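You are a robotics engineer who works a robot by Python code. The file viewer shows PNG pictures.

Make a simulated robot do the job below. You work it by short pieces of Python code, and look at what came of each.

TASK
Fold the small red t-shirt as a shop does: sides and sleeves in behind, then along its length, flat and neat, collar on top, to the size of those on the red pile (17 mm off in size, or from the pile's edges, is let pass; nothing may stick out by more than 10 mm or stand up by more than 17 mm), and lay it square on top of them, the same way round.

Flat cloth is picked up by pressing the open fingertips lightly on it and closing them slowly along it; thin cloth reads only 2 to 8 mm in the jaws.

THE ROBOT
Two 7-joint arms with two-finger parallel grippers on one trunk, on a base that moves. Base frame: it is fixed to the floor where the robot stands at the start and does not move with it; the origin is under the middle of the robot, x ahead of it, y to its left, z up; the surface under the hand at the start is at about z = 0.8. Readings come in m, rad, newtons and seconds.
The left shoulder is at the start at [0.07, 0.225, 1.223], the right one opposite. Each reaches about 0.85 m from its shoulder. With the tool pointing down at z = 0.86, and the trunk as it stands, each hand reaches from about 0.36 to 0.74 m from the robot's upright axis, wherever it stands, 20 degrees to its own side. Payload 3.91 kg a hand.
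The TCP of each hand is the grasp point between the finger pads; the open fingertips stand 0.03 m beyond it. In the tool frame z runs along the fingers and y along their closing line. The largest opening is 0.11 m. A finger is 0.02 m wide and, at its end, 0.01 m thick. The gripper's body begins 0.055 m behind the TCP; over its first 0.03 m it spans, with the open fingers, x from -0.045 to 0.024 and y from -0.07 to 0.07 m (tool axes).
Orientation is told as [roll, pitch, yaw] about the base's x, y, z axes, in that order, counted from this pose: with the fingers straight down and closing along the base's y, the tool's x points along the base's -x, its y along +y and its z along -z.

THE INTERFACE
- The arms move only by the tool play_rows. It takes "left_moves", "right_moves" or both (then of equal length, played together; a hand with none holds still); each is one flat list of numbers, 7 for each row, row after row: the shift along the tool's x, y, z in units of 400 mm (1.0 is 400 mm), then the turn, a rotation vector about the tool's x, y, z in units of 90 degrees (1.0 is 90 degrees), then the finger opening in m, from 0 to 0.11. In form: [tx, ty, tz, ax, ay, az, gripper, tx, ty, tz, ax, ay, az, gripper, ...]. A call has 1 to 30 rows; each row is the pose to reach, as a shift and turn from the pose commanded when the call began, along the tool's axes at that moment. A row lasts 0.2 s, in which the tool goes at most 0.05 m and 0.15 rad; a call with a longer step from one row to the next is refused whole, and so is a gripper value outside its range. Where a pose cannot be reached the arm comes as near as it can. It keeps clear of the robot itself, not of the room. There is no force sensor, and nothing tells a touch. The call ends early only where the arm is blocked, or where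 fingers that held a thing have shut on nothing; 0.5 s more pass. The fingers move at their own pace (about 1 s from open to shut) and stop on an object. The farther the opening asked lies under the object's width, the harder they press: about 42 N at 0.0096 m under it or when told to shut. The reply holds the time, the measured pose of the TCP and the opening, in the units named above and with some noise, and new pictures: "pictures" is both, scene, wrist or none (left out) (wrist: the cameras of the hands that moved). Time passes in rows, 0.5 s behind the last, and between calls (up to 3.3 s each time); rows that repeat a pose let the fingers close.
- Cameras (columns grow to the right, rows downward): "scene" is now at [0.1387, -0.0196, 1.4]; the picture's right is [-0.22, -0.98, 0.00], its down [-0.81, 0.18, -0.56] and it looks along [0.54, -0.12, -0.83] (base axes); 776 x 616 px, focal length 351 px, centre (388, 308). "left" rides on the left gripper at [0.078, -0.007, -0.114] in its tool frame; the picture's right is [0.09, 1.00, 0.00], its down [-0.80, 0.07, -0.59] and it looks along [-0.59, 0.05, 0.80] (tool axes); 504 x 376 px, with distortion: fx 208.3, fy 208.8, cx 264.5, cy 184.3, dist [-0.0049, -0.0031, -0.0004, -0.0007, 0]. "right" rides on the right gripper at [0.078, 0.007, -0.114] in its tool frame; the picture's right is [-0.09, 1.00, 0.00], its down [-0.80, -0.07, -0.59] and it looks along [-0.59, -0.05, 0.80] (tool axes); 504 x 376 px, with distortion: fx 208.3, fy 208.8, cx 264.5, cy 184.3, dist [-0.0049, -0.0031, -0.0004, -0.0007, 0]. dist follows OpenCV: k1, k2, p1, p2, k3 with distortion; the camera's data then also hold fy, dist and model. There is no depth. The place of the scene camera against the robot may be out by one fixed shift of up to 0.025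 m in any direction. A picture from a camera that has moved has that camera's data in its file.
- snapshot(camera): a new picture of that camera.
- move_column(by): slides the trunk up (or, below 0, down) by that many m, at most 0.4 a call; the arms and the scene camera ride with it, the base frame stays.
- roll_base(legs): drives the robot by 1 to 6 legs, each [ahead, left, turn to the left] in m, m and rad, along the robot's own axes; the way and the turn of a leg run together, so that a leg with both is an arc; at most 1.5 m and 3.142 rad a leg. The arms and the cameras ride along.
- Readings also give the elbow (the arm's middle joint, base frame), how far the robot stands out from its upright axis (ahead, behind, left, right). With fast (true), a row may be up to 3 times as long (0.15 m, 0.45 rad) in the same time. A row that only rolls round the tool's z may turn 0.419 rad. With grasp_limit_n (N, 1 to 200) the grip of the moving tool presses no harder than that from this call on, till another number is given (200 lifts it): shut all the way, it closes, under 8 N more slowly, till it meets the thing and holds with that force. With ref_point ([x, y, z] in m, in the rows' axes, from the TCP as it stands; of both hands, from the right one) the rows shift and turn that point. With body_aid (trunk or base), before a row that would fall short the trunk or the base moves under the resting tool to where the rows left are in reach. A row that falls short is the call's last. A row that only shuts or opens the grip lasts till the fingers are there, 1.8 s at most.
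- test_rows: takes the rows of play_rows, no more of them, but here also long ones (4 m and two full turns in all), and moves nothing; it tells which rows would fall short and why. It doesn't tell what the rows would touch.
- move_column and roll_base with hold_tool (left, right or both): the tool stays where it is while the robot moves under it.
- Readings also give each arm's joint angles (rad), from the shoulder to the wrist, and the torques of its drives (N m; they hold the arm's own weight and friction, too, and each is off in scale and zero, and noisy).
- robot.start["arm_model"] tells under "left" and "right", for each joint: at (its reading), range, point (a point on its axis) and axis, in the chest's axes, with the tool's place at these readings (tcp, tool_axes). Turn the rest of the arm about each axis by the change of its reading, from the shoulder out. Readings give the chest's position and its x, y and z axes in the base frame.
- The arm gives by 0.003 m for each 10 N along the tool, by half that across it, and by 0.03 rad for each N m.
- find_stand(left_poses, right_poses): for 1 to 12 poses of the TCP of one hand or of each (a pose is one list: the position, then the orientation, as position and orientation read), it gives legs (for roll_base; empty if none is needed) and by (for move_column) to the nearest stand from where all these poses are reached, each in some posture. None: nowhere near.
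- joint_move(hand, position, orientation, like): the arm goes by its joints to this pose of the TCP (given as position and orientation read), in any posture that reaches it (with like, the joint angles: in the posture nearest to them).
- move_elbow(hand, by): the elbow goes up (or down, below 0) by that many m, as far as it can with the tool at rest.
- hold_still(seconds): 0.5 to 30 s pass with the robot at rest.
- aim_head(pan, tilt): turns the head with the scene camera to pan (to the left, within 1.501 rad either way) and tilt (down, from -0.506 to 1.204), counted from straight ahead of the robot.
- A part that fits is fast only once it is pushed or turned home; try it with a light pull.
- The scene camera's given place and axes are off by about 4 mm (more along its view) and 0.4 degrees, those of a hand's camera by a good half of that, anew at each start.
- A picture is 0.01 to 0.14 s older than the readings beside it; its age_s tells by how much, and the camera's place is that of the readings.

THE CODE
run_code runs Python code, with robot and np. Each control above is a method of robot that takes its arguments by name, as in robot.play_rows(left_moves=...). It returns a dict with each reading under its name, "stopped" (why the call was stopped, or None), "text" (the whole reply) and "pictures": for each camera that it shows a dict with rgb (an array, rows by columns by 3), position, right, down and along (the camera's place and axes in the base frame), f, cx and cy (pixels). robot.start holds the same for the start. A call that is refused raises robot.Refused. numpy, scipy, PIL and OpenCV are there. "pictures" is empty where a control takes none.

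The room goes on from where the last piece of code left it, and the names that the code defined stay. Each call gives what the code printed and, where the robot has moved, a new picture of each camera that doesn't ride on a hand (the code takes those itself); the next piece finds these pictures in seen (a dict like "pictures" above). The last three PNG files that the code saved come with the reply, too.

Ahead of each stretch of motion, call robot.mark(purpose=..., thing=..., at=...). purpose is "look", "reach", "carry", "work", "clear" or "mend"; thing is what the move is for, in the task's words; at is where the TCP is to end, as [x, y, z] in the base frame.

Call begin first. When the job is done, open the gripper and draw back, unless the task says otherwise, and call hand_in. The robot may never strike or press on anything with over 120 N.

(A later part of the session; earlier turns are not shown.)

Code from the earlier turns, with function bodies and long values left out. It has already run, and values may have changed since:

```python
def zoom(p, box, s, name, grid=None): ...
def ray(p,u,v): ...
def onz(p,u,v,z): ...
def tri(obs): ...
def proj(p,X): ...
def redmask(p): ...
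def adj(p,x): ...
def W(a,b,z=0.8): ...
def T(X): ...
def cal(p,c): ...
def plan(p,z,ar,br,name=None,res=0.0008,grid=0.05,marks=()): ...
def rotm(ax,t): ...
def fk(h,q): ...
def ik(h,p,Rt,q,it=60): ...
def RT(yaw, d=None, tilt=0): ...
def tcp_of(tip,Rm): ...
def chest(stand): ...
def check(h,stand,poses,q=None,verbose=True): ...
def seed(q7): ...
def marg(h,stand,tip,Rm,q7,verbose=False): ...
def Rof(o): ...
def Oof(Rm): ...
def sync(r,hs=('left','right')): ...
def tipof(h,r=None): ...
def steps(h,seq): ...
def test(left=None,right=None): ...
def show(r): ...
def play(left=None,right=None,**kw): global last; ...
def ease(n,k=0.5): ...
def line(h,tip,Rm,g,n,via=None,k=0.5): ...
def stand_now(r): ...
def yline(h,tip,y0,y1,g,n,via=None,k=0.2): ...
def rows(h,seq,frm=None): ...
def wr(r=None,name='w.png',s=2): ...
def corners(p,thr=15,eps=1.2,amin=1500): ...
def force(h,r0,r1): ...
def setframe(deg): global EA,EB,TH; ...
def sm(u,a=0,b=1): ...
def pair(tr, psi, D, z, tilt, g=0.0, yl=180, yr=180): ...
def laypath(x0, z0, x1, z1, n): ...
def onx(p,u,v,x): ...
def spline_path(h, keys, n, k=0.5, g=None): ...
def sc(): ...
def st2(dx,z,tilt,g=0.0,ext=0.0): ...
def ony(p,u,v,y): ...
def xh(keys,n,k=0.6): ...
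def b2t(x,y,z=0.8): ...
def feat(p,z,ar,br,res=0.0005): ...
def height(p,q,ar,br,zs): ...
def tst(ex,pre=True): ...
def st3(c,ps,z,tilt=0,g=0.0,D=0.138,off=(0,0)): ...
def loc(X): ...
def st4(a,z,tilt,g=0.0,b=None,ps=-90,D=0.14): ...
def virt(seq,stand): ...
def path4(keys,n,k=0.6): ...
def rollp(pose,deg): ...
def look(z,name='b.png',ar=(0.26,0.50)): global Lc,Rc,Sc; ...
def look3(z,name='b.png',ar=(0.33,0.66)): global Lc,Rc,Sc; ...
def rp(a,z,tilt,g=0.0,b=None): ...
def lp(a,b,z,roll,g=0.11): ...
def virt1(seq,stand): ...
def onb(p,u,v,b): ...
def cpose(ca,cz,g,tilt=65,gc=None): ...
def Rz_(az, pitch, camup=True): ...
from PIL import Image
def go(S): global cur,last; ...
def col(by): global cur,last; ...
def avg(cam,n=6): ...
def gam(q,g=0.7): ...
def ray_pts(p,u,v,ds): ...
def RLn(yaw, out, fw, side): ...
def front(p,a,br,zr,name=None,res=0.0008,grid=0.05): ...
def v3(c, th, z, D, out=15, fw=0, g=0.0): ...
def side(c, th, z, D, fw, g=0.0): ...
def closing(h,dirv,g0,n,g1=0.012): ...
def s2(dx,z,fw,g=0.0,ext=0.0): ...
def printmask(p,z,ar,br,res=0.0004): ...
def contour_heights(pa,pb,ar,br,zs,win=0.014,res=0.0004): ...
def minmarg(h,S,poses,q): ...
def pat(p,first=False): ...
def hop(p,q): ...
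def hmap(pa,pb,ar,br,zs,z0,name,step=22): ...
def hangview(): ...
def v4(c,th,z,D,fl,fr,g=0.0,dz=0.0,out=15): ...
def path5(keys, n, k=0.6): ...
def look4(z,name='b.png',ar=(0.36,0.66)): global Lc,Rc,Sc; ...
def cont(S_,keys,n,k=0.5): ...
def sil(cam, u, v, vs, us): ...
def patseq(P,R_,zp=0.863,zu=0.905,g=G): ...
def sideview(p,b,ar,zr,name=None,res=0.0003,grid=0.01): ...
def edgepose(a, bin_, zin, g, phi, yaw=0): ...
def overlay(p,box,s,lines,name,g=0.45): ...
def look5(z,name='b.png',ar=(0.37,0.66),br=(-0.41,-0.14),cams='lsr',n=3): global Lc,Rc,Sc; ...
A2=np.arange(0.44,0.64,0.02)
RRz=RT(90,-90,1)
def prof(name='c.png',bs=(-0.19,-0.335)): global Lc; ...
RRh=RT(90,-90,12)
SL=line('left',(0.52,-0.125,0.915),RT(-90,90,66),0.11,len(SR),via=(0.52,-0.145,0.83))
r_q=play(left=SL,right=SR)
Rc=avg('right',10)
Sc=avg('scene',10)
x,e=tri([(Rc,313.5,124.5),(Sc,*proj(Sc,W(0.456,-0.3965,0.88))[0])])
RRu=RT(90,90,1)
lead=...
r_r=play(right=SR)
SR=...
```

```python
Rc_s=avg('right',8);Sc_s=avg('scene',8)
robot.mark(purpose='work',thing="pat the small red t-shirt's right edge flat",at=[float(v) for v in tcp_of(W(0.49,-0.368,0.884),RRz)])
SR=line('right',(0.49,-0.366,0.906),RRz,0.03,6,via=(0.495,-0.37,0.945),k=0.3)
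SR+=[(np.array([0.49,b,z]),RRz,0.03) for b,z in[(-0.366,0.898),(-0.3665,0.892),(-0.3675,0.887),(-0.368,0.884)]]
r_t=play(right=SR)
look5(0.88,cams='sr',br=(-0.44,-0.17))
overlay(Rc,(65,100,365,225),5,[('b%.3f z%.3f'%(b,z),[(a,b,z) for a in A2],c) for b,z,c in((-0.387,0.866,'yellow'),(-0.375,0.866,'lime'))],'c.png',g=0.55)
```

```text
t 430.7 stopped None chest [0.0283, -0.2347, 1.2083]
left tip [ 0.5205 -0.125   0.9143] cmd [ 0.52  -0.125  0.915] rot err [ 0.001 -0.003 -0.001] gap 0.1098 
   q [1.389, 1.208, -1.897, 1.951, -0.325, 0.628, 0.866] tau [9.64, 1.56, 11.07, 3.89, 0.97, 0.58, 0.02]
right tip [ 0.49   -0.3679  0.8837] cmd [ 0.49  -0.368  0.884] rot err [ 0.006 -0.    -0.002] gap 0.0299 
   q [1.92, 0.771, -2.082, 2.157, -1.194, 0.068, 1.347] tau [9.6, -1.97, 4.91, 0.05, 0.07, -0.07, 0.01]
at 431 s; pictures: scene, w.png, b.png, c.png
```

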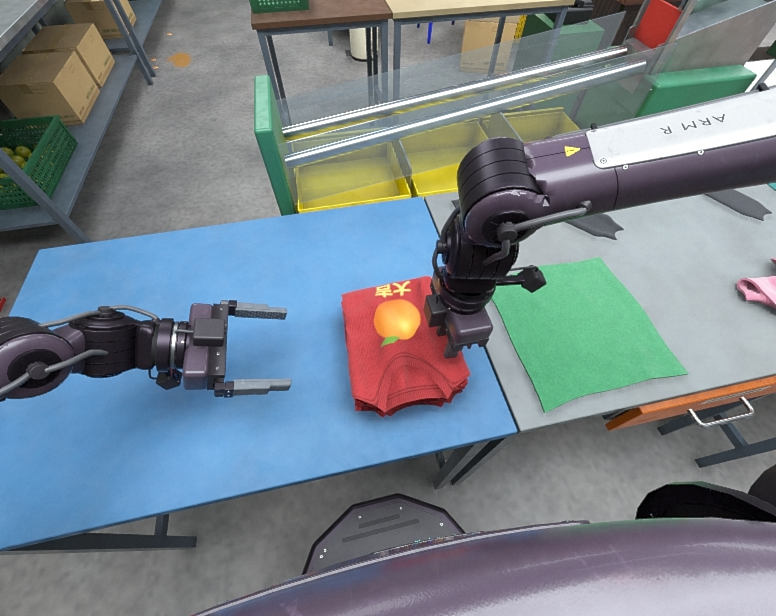

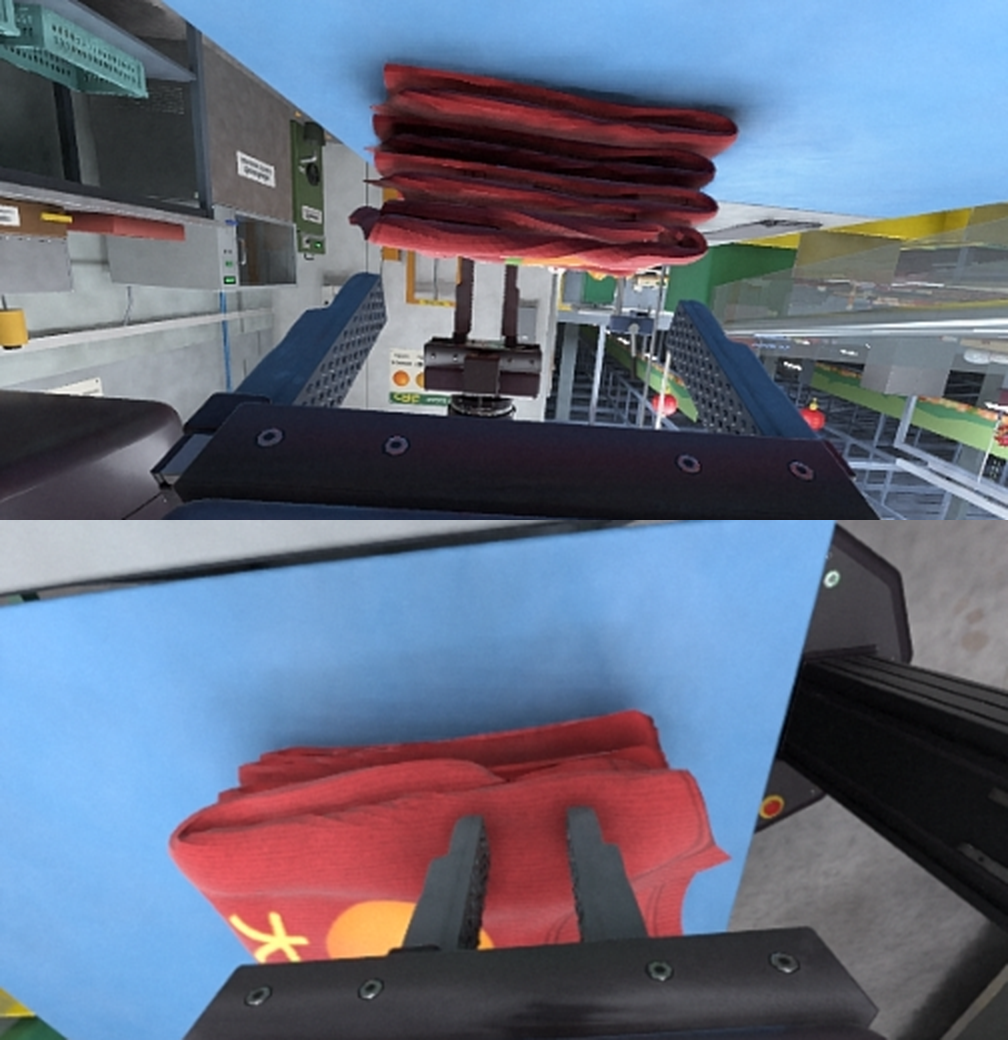

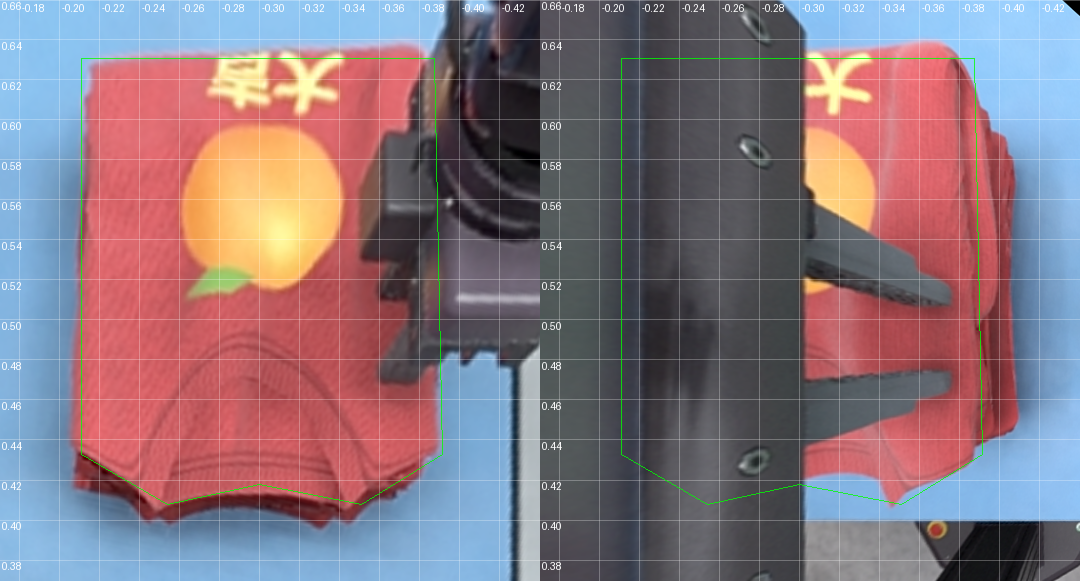

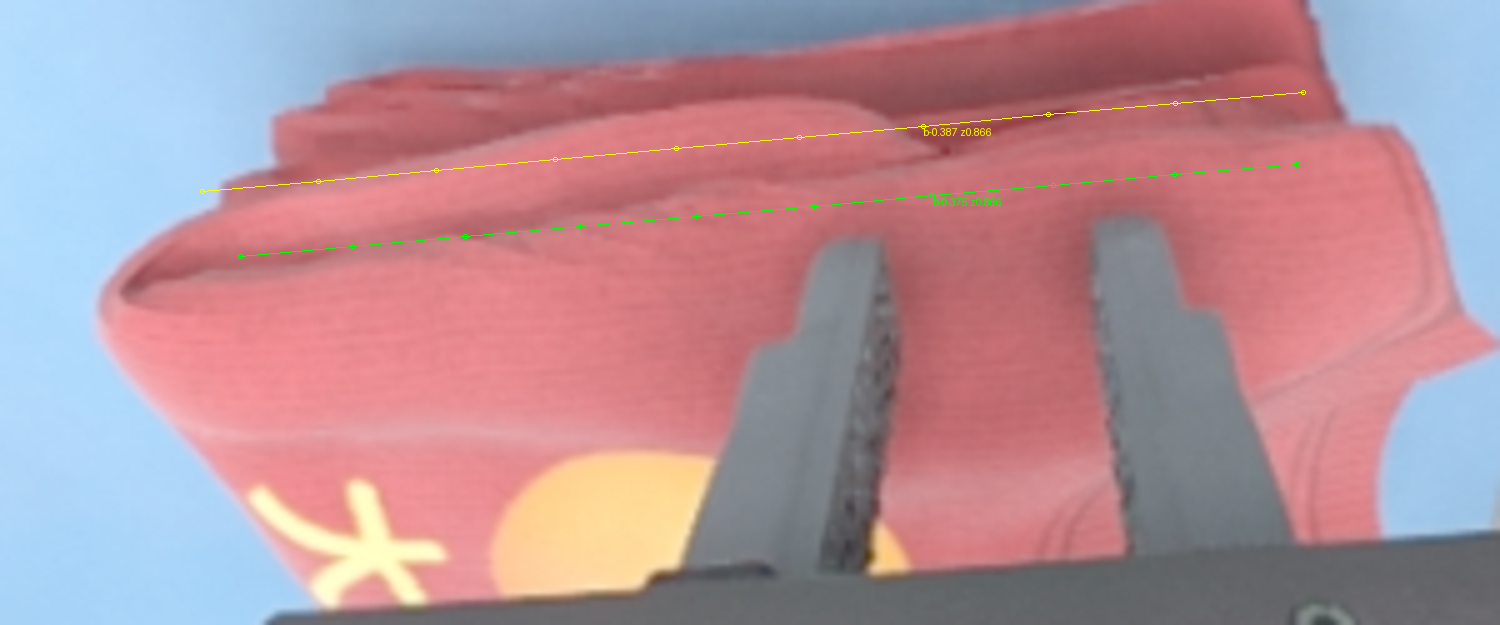

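```python
robot.mark(purpose='clear',thing="small red t-shirt on the red pile",at=[float(v) for v in tcp_of(W(0.53,-0.42,0.93),RT(90,-90,3))])
SR=[(np.array([0.49,-0.368,z]),RRz,0.03) for z in(0.887,0.896)]
SR=cont(SR,[(np.array([0.497,-0.378,0.918]),RT(90,-90,2),0.03),(np.array([0.53,-0.42,0.93]),RT(90,-90,3),0.03)],6,k=0.35)
r_u=play(right=SR)
look5(0.88,cams='sr',br=(-0.44,-0.17));prof(bs=(-0.28,-0.368))
```

```text
t 432.7 stopped None chest [0.0284, -0.2353, 1.2087]
left tip [ 0.5207 -0.1253  0.9142] cmd [ 0.52  -0.125  0.915] rot err [ 0.001 -0.003 -0.001] gap 0.1098 
   q [1.389, 1.208, -1.897, 1.95, -0.325, 0.628, 0.866] tau [9.58, 1.81, 10.79, 4.15, 0.95, 0.54, 0.02]
right tip [ 0.5303 -0.4206  0.9293] cmd [ 0.53 -0.42  0.93] rot err [-0.  0. -0.] gap 0.0299 
   q [2.04, 0.922, -2.084, 2.061, -1.276, 0.204, 1.11] tau [9.96, -2.58, 5.6, -0.35, -0.02, 0.08, -0.06]
at 433 s; pictures: scene, w.png, b.png, c.png
```

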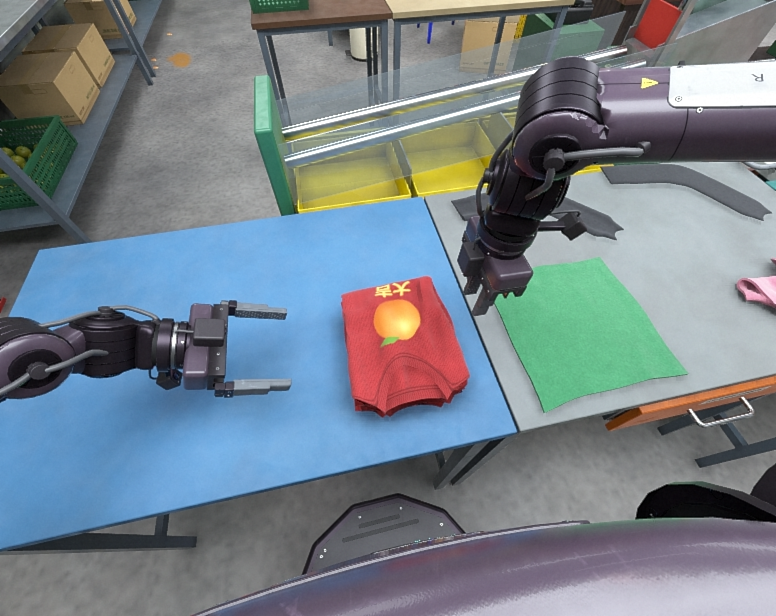

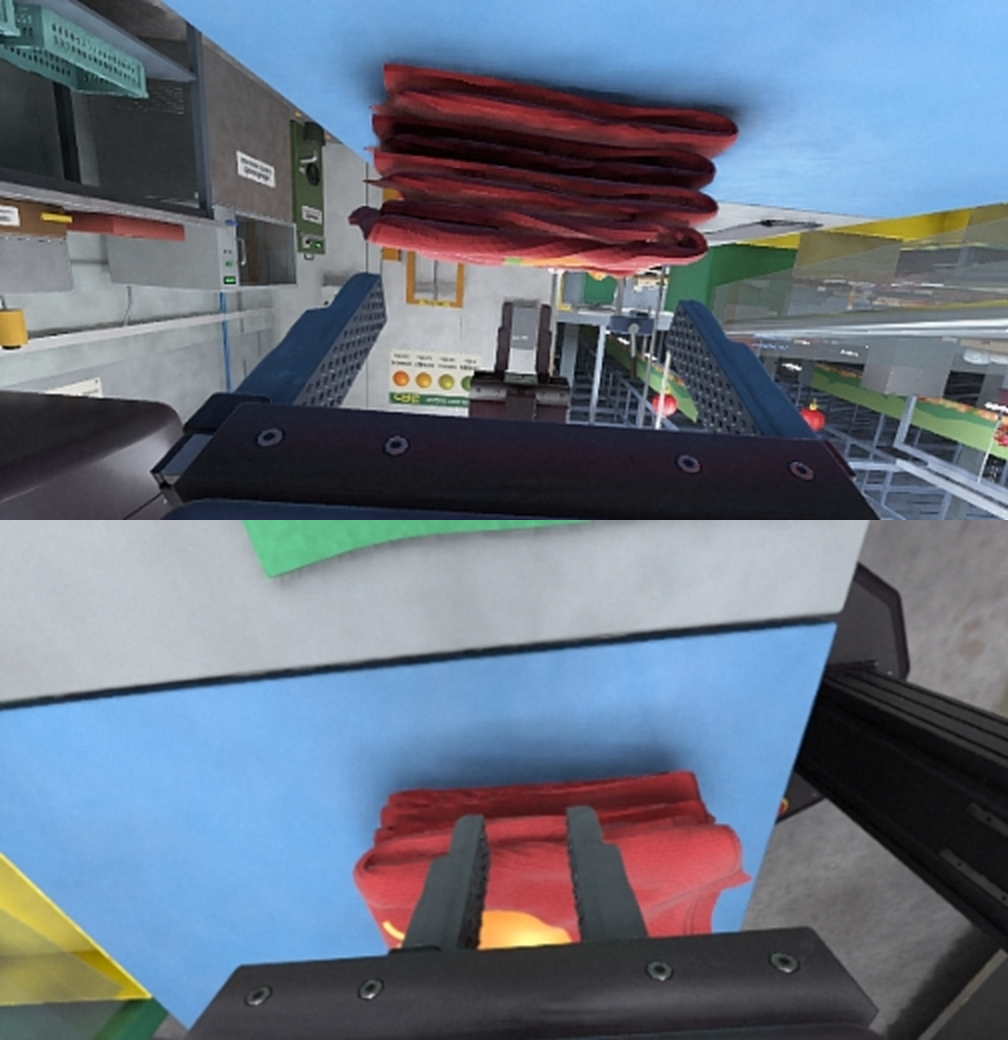

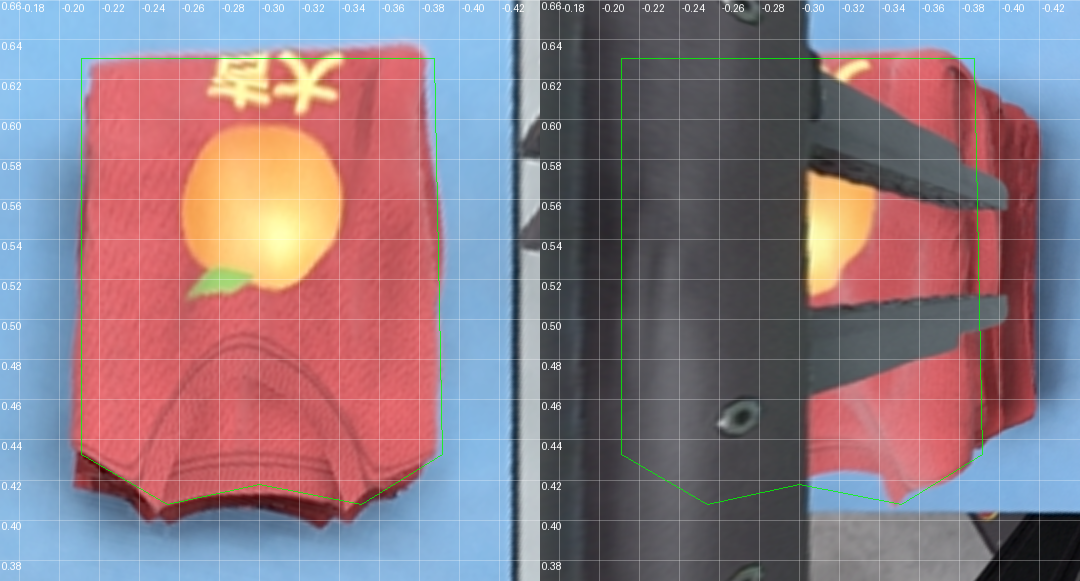

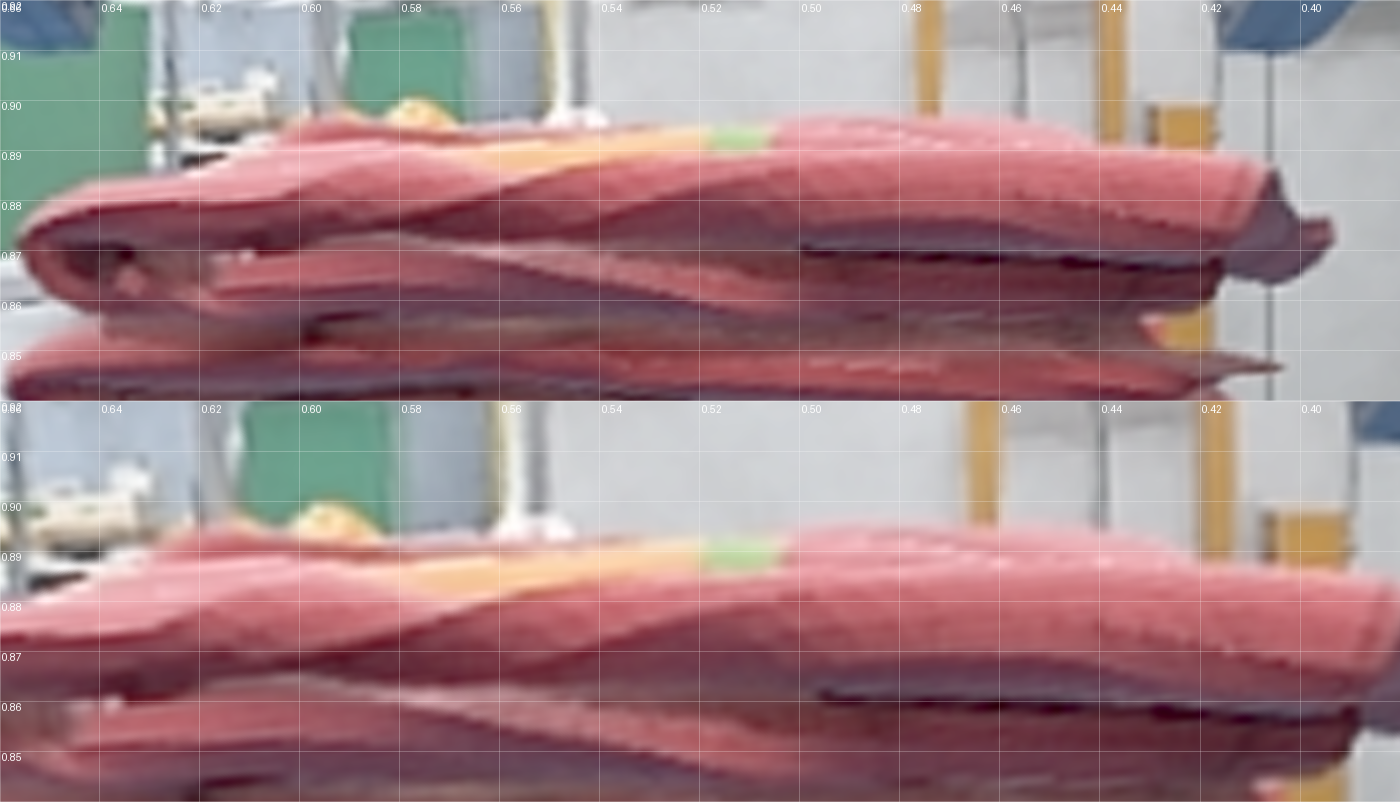

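```python
Sc=avg('scene',16);Rc=avg('right',16);Lc=avg('left',10)
print(T(Rc['position']))
ims=[plan(gam(Sc,0.6),z,(0.385,0.655),(-0.415,-0.185),res=0.0003,grid=0.01) for z in(0.885,0.858)]
im=Image.new('RGB',(ims[0].width*2,ims[0].height));im.paste(ims[0],(0,0));im.paste(ims[1],(ims[0].width,0));im.save('a.png')
overlay(Rc,(170,115,385,205),7,[('b%.3f z%.3f'%(b,z),[(a,b,z) for a in A2],c) for b,z,c in((-0.387,0.852,'white'),(-0.395,0.868,'yellow'),(-0.387,0.88,'lime'),(-0.39,0.808,'cyan'))],'b.png',g=0.55)
zoom(gam(Sc,0.5),(340,355,480,425),9,'c.png',10)
```

```text
[ 0.5233 -0.5064  1.0693]
at 433 s; pictures: a.png, b.png, c.png
```

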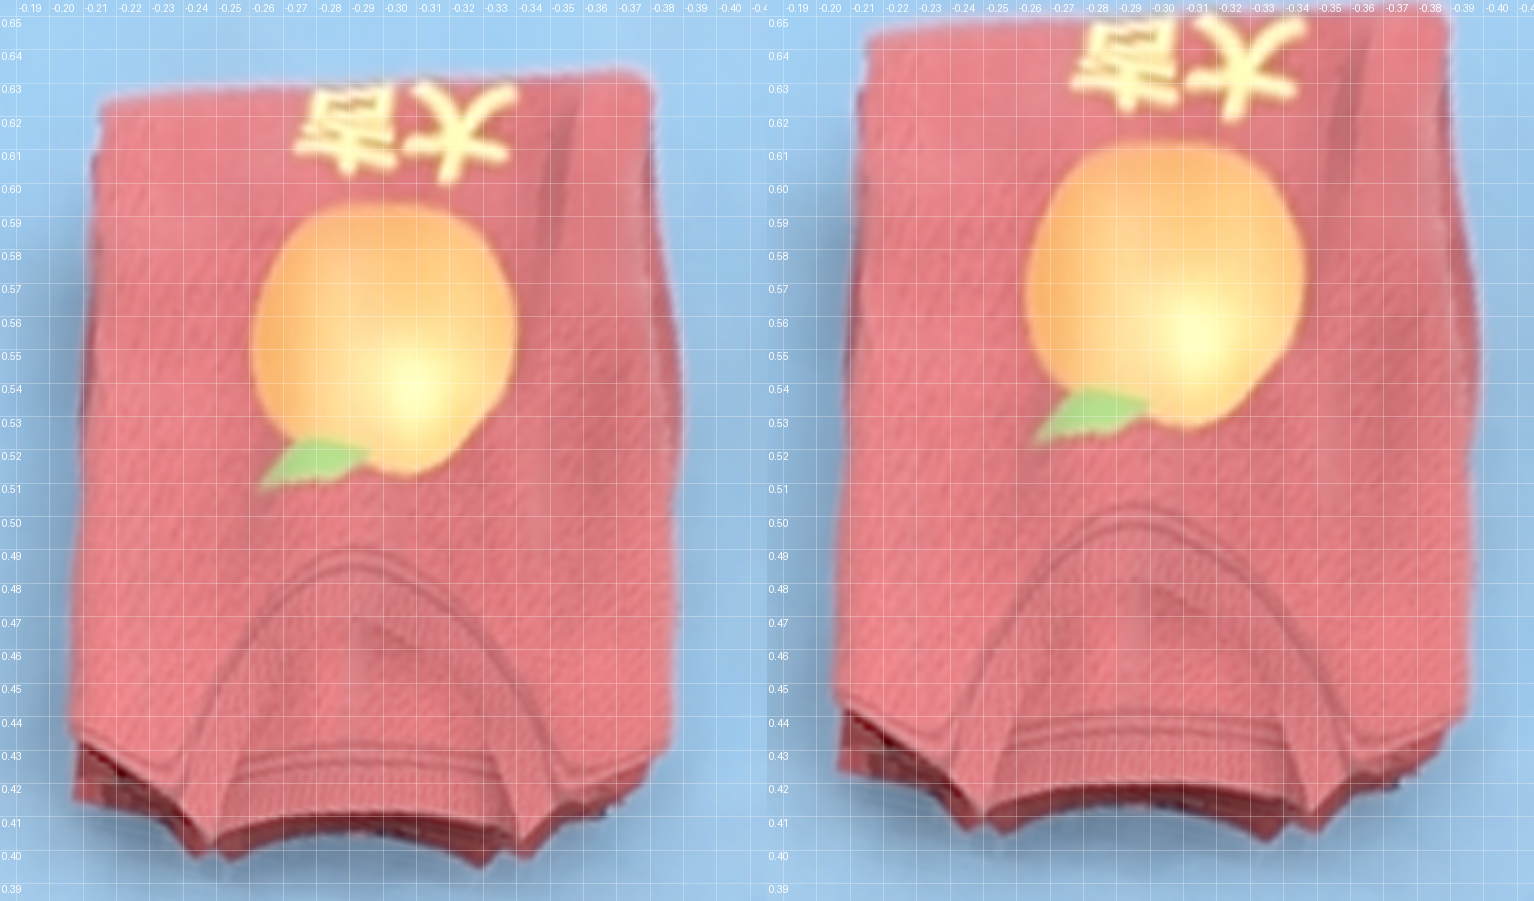

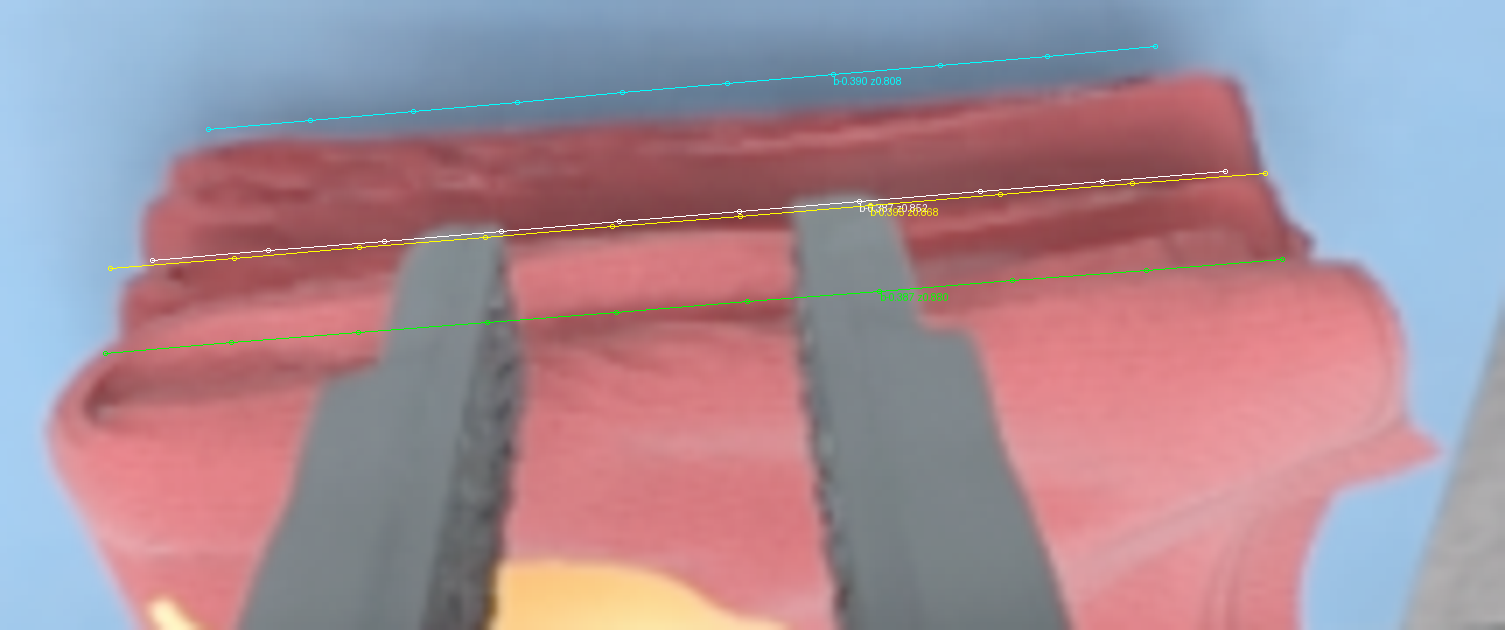

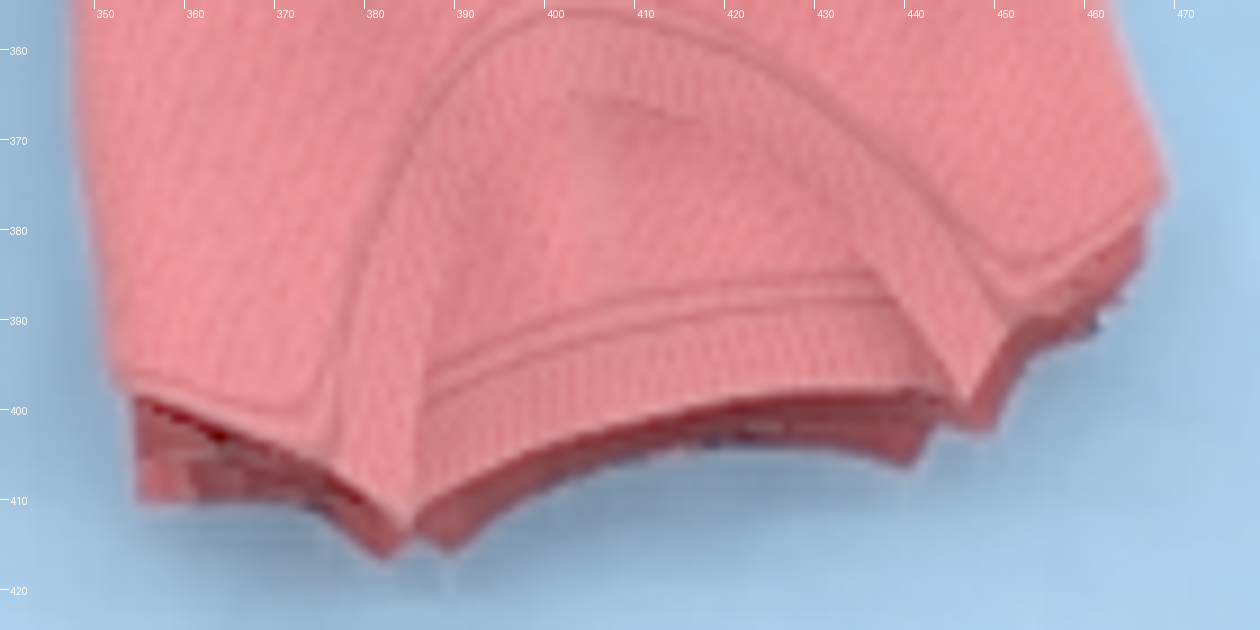

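```python
robot.mark(purpose='work',thing="square the small red t-shirt's right edge",at=[float(v) for v in tcp_of(W(0.538,-0.387,0.866),RRu)])
SR=line('right',(0.538,-0.414,0.8635),RRu,0.024,7,via=(0.536,-0.428,0.872),k=0.4)
lead=[(-0.399,0.8632),(-0.394,0.8645),(-0.389,0.8664),(-0.384,0.8668),(-0.380,0.8664),(-0.377,0.8662),(-0.3775,0.8662),(-0.381,0.8664),(-0.387,0.8668),(-0.396,0.869)]
SR+=[(np.array([0.538,b-0.01,z]),RRu,0.024) for b,z in lead]
SR=cont(SR,[(np.array([0.536,-0.418,0.89]),RT(90,-90,1),0.06),(np.array([0.53,-0.412,0.93]),RT(90,-90,3),0.06)],6,k=0.35)
test(right=SR)
r_v=play(right=SR)
look5(0.88,cams='sr',br=(-0.44,-0.17));prof(bs=(-0.28,-0.368))
```

```text
{'right': (23, (np.float64(0.014), 0.016))}
every row is in reach
t 437.7 stopped None chest [0.0284, -0.2347, 1.2085]
left tip [ 0.5205 -0.125   0.9144] cmd [ 0.52  -0.125  0.915] rot err [-0.001 -0.002 -0.003] gap 0.1098 
   q [1.389, 1.208, -1.897, 1.951, -0.325, 0.628, 0.866] tau [10.04, 2.19, 10.8, 4.11, 0.95, 0.58, 0.02]
right tip [ 0.5299 -0.4127  0.9293] cmd [ 0.53  -0.412  0.93 ] rot err [-0.     0.     0.004] gap 0.0598 
   q [2.033, 0.899, -2.075, 2.059, -1.272, 0.208, 1.129] tau [10.05, -2.73, 5.6, -0.3, 0.19, 0.09, -0.05]
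at 438 s; pictures: scene, w.png, b.png, c.png
```

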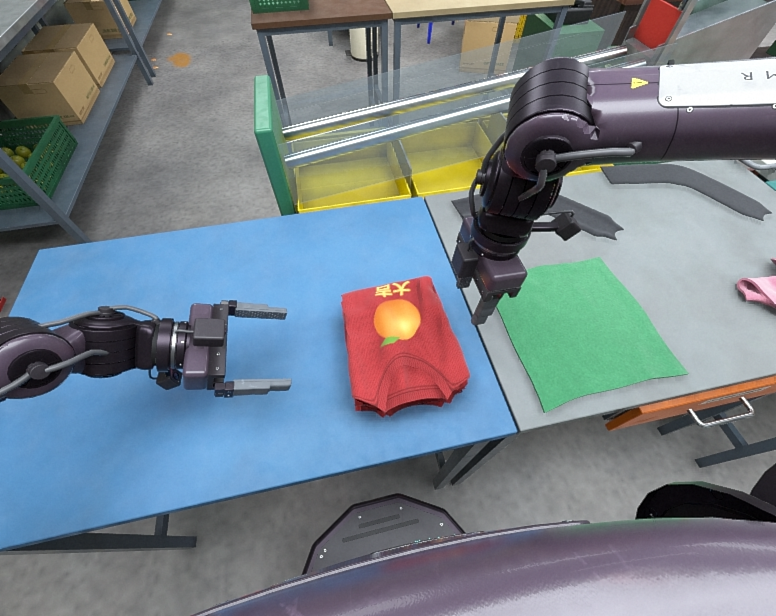

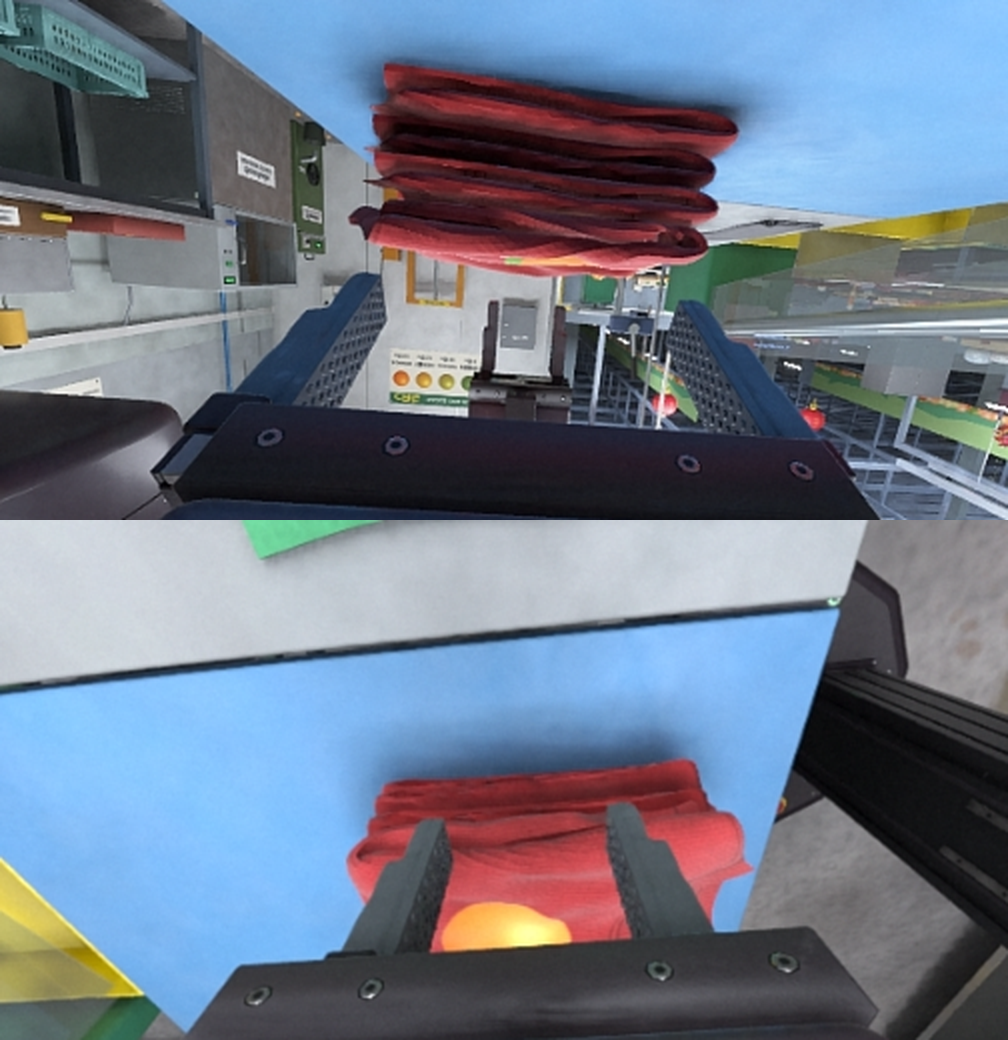

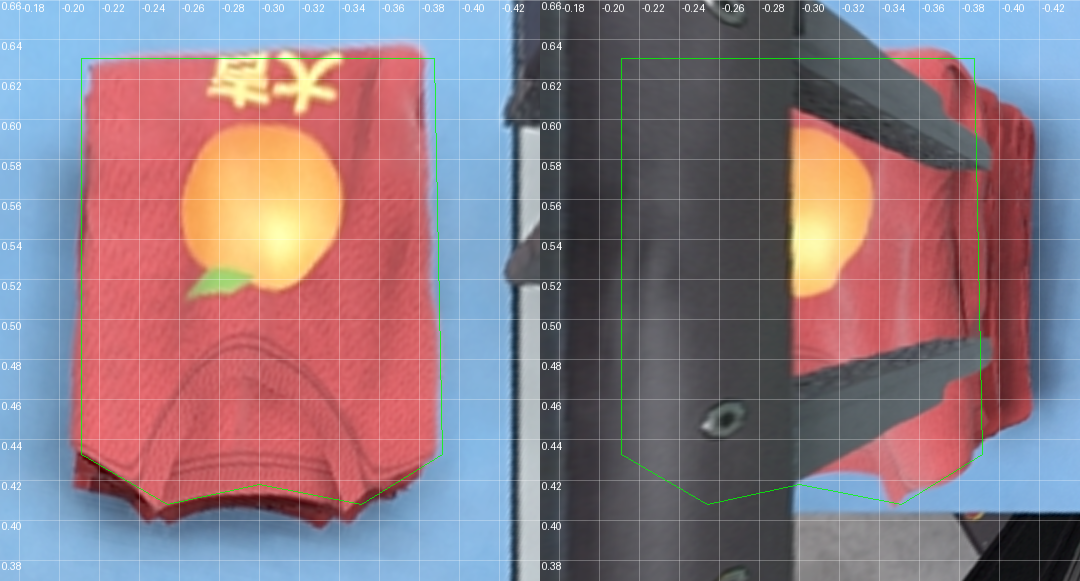

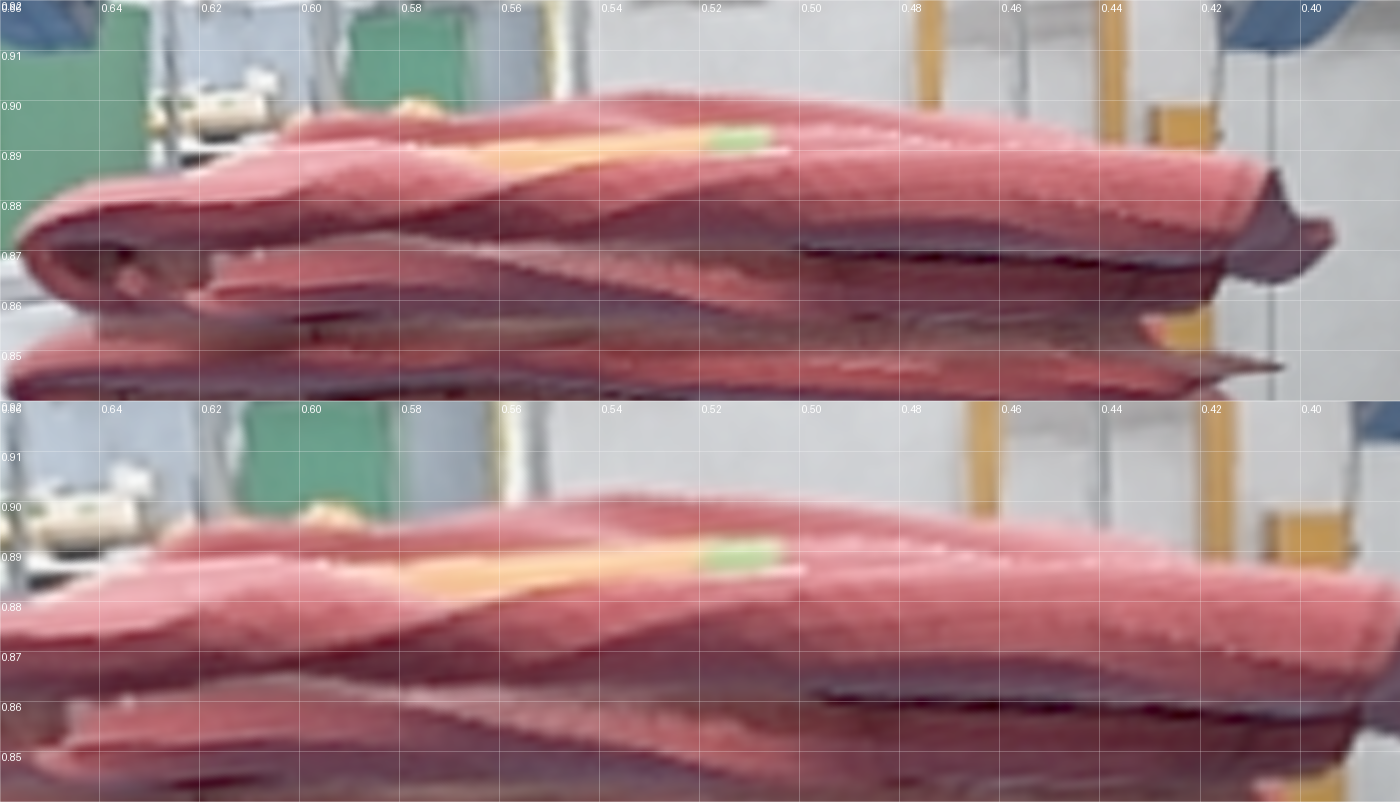

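```python
robot.mark(purpose='work',thing="pat the small red t-shirt's right edge flat",at=[float(v) for v in tcp_of(W(0.528,-0.368,0.885),RRz)])
SR=line('right',(0.528,-0.367,0.907),RRz,0.03,5,via=(0.528,-0.372,0.93),k=0.3)
SR+=[(np.array([0.528,b,z]),RRz,0.03) for b,z in[(-0.367,0.899),(-0.3672,0.893),(-0.3677,0.888),(-0.368,0.885)]]
r_w=play(right=SR)
look5(0.88,cams='sr',br=(-0.44,-0.17))
overlay(Rc,(105,100,405,225),5,[('b%.3f z%.3f'%(b,z),[(a,b,z) for a in A2],c) for b,z,c in((-0.387,0.866,'yellow'),(-0.375,0.866,'lime'))],'c.png',g=0.55)
```

```text
t 439.7 stopped None chest [0.0286, -0.2347, 1.209]
left tip [ 0.5205 -0.1249  0.9142] cmd [ 0.52  -0.125  0.915] rot err [ 0.001 -0.003 -0.001] gap 0.1098 
   q [1.389, 1.208, -1.897, 1.95, -0.325, 0.628, 0.866] tau [9.81, 1.48, 10.78, 3.93, 0.94, 0.59, 0.02]
right tip [ 0.5279 -0.368   0.8843] cmd [ 0.528 -0.368  0.885] rot err [-0.002 -0.001  0.002] gap 0.0299 
   q [1.913, 0.714, -2.086, 2.019, -1.189, 0.108, 1.269] tau [10.62, -1.51, 5.28, -0.11, 0.05, -0.11, -0.04]
at 440 s; pictures: scene, w.png, b.png, c.png
```

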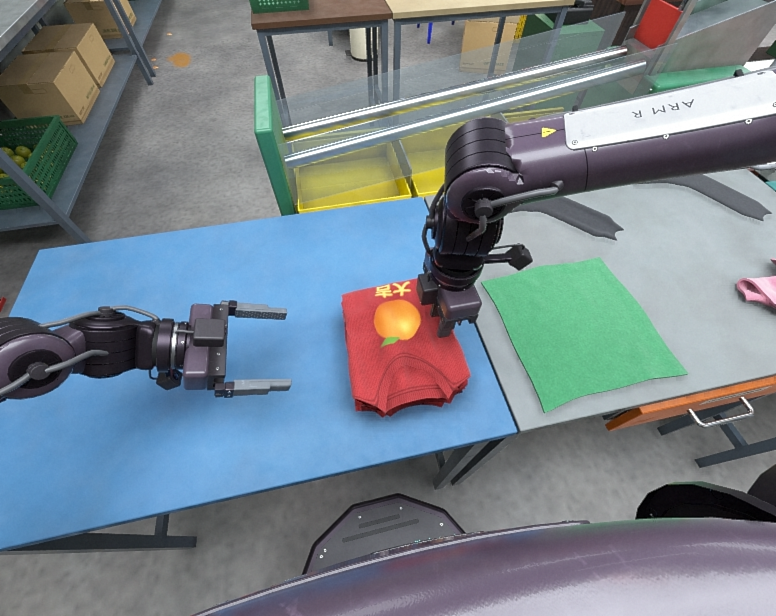

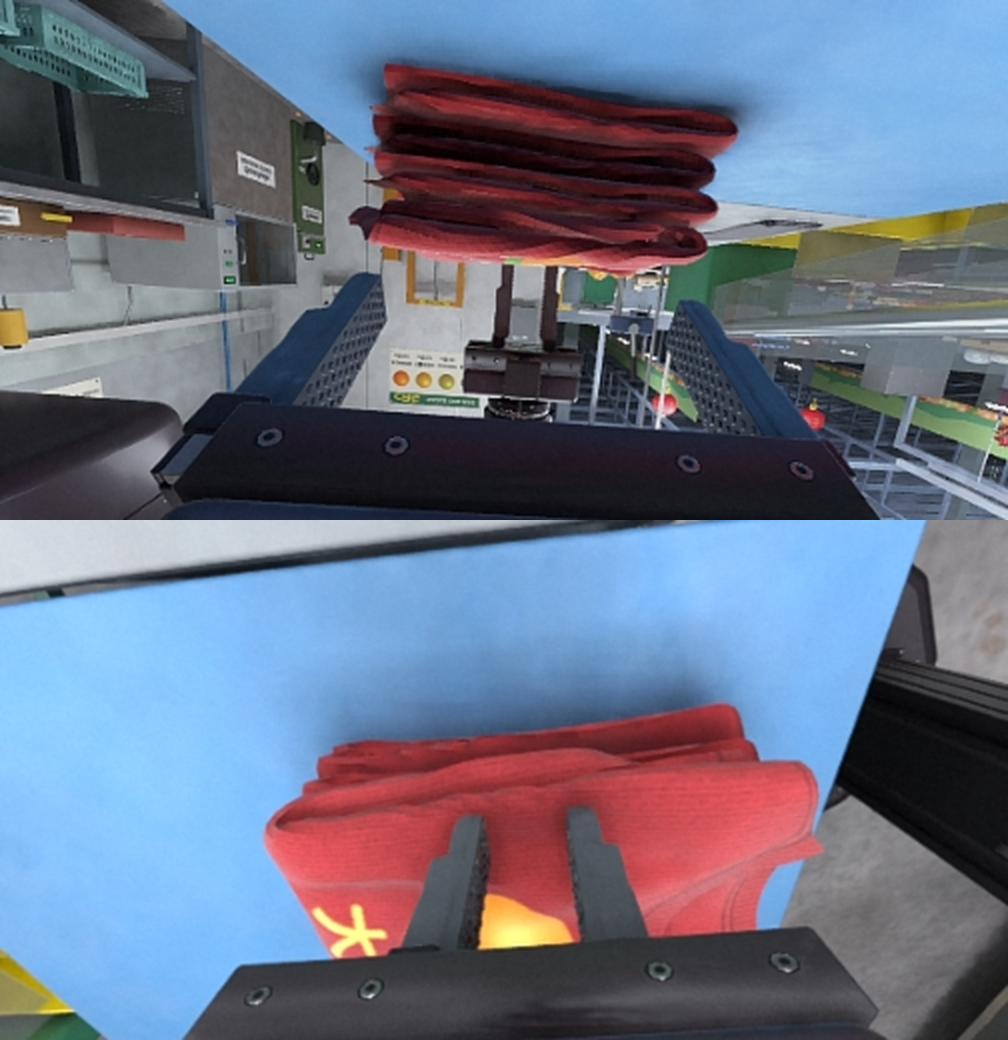

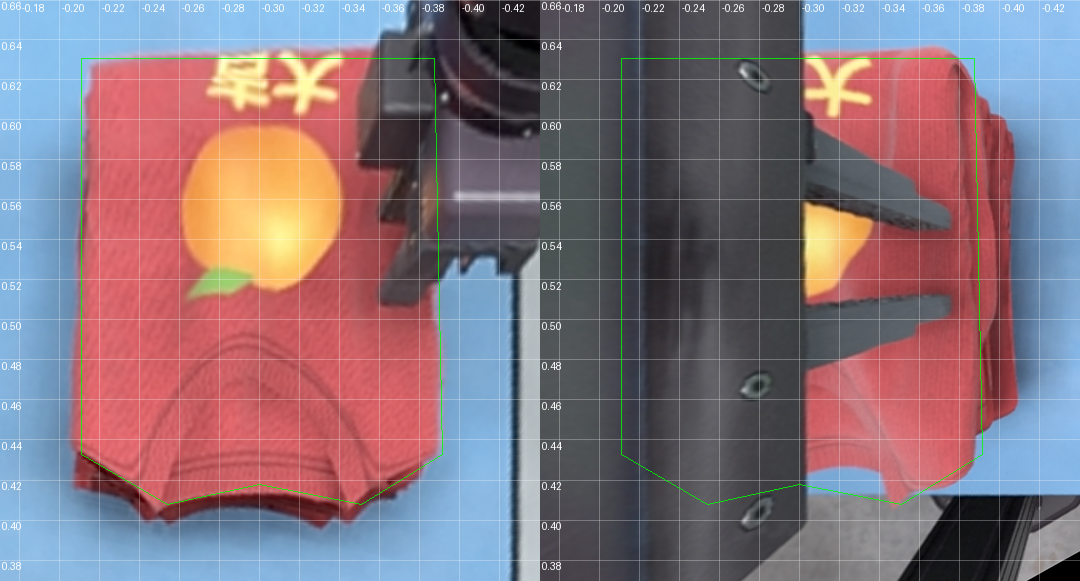

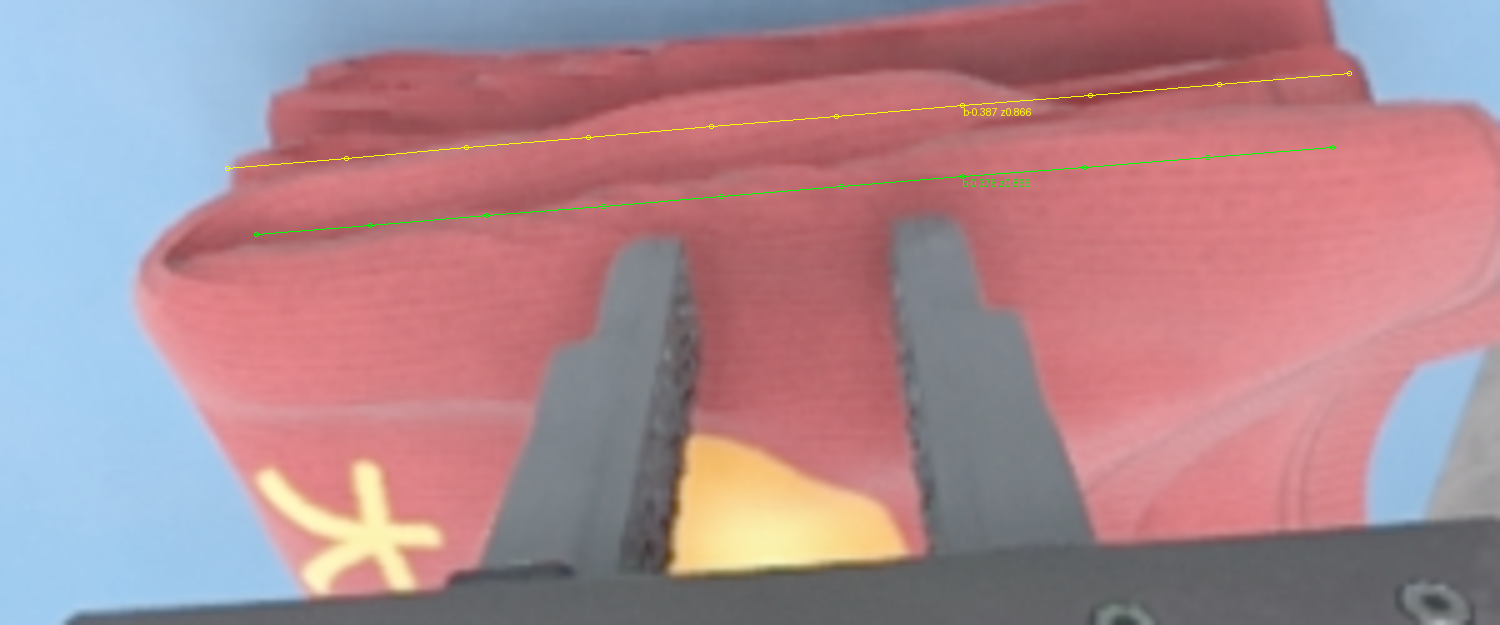

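```python
robot.mark(purpose='clear',thing="small red t-shirt on the red pile",at=[float(v) for v in tcp_of(W(0.53,-0.412,0.93),RT(90,-90,3))])
SR=[(np.array([0.528,-0.368,z]),RRz,0.03) for z in(0.888,0.897)]
SR=cont(SR,[(np.array([0.528,-0.378,0.918]),RT(90,-90,2),0.06),(np.array([0.53,-0.412,0.93]),RT(90,-90,3),0.06)],5,k=0.35)
r_x=play(right=SR)
look5(0.88,cams='sr',br=(-0.44,-0.17),n=10);prof(bs=(-0.28,-0.368))
overlay(Rc,(165,110,385,205),6,[('b%.3f z%.3f'%(b,z),[(a,b,z) for a in A2],c) for b,z,c in((-0.395,0.868,'yellow'),(-0.387,0.88,'lime'))],'a.png',g=0.55)
```

```text
t 441.7 stopped None chest [0.0284, -0.2349, 1.209]
left tip [ 0.5207 -0.125   0.9142] cmd [ 0.52  -0.125  0.915] rot err [ 0.001 -0.003 -0.001] gap 0.1098 
   q [1.389, 1.208, -1.897, 1.95, -0.325, 0.628, 0.866] tau [9.83, 1.41, 10.81, 3.97, 0.95, 0.59, 0.02]
right tip [ 0.5299 -0.4125  0.9294] cmd [ 0.53  -0.412  0.93 ] rot err [-0.001  0.     0.002] gap 0.0598 
   q [2.023, 0.901, -2.061, 2.059, -1.281, 0.201, 1.131] tau [9.86, -3.31, 5.57, -0.55, 0.03, -0.07, 0.01]
at 442 s; pictures: scene, b.png, c.png, a.png
```

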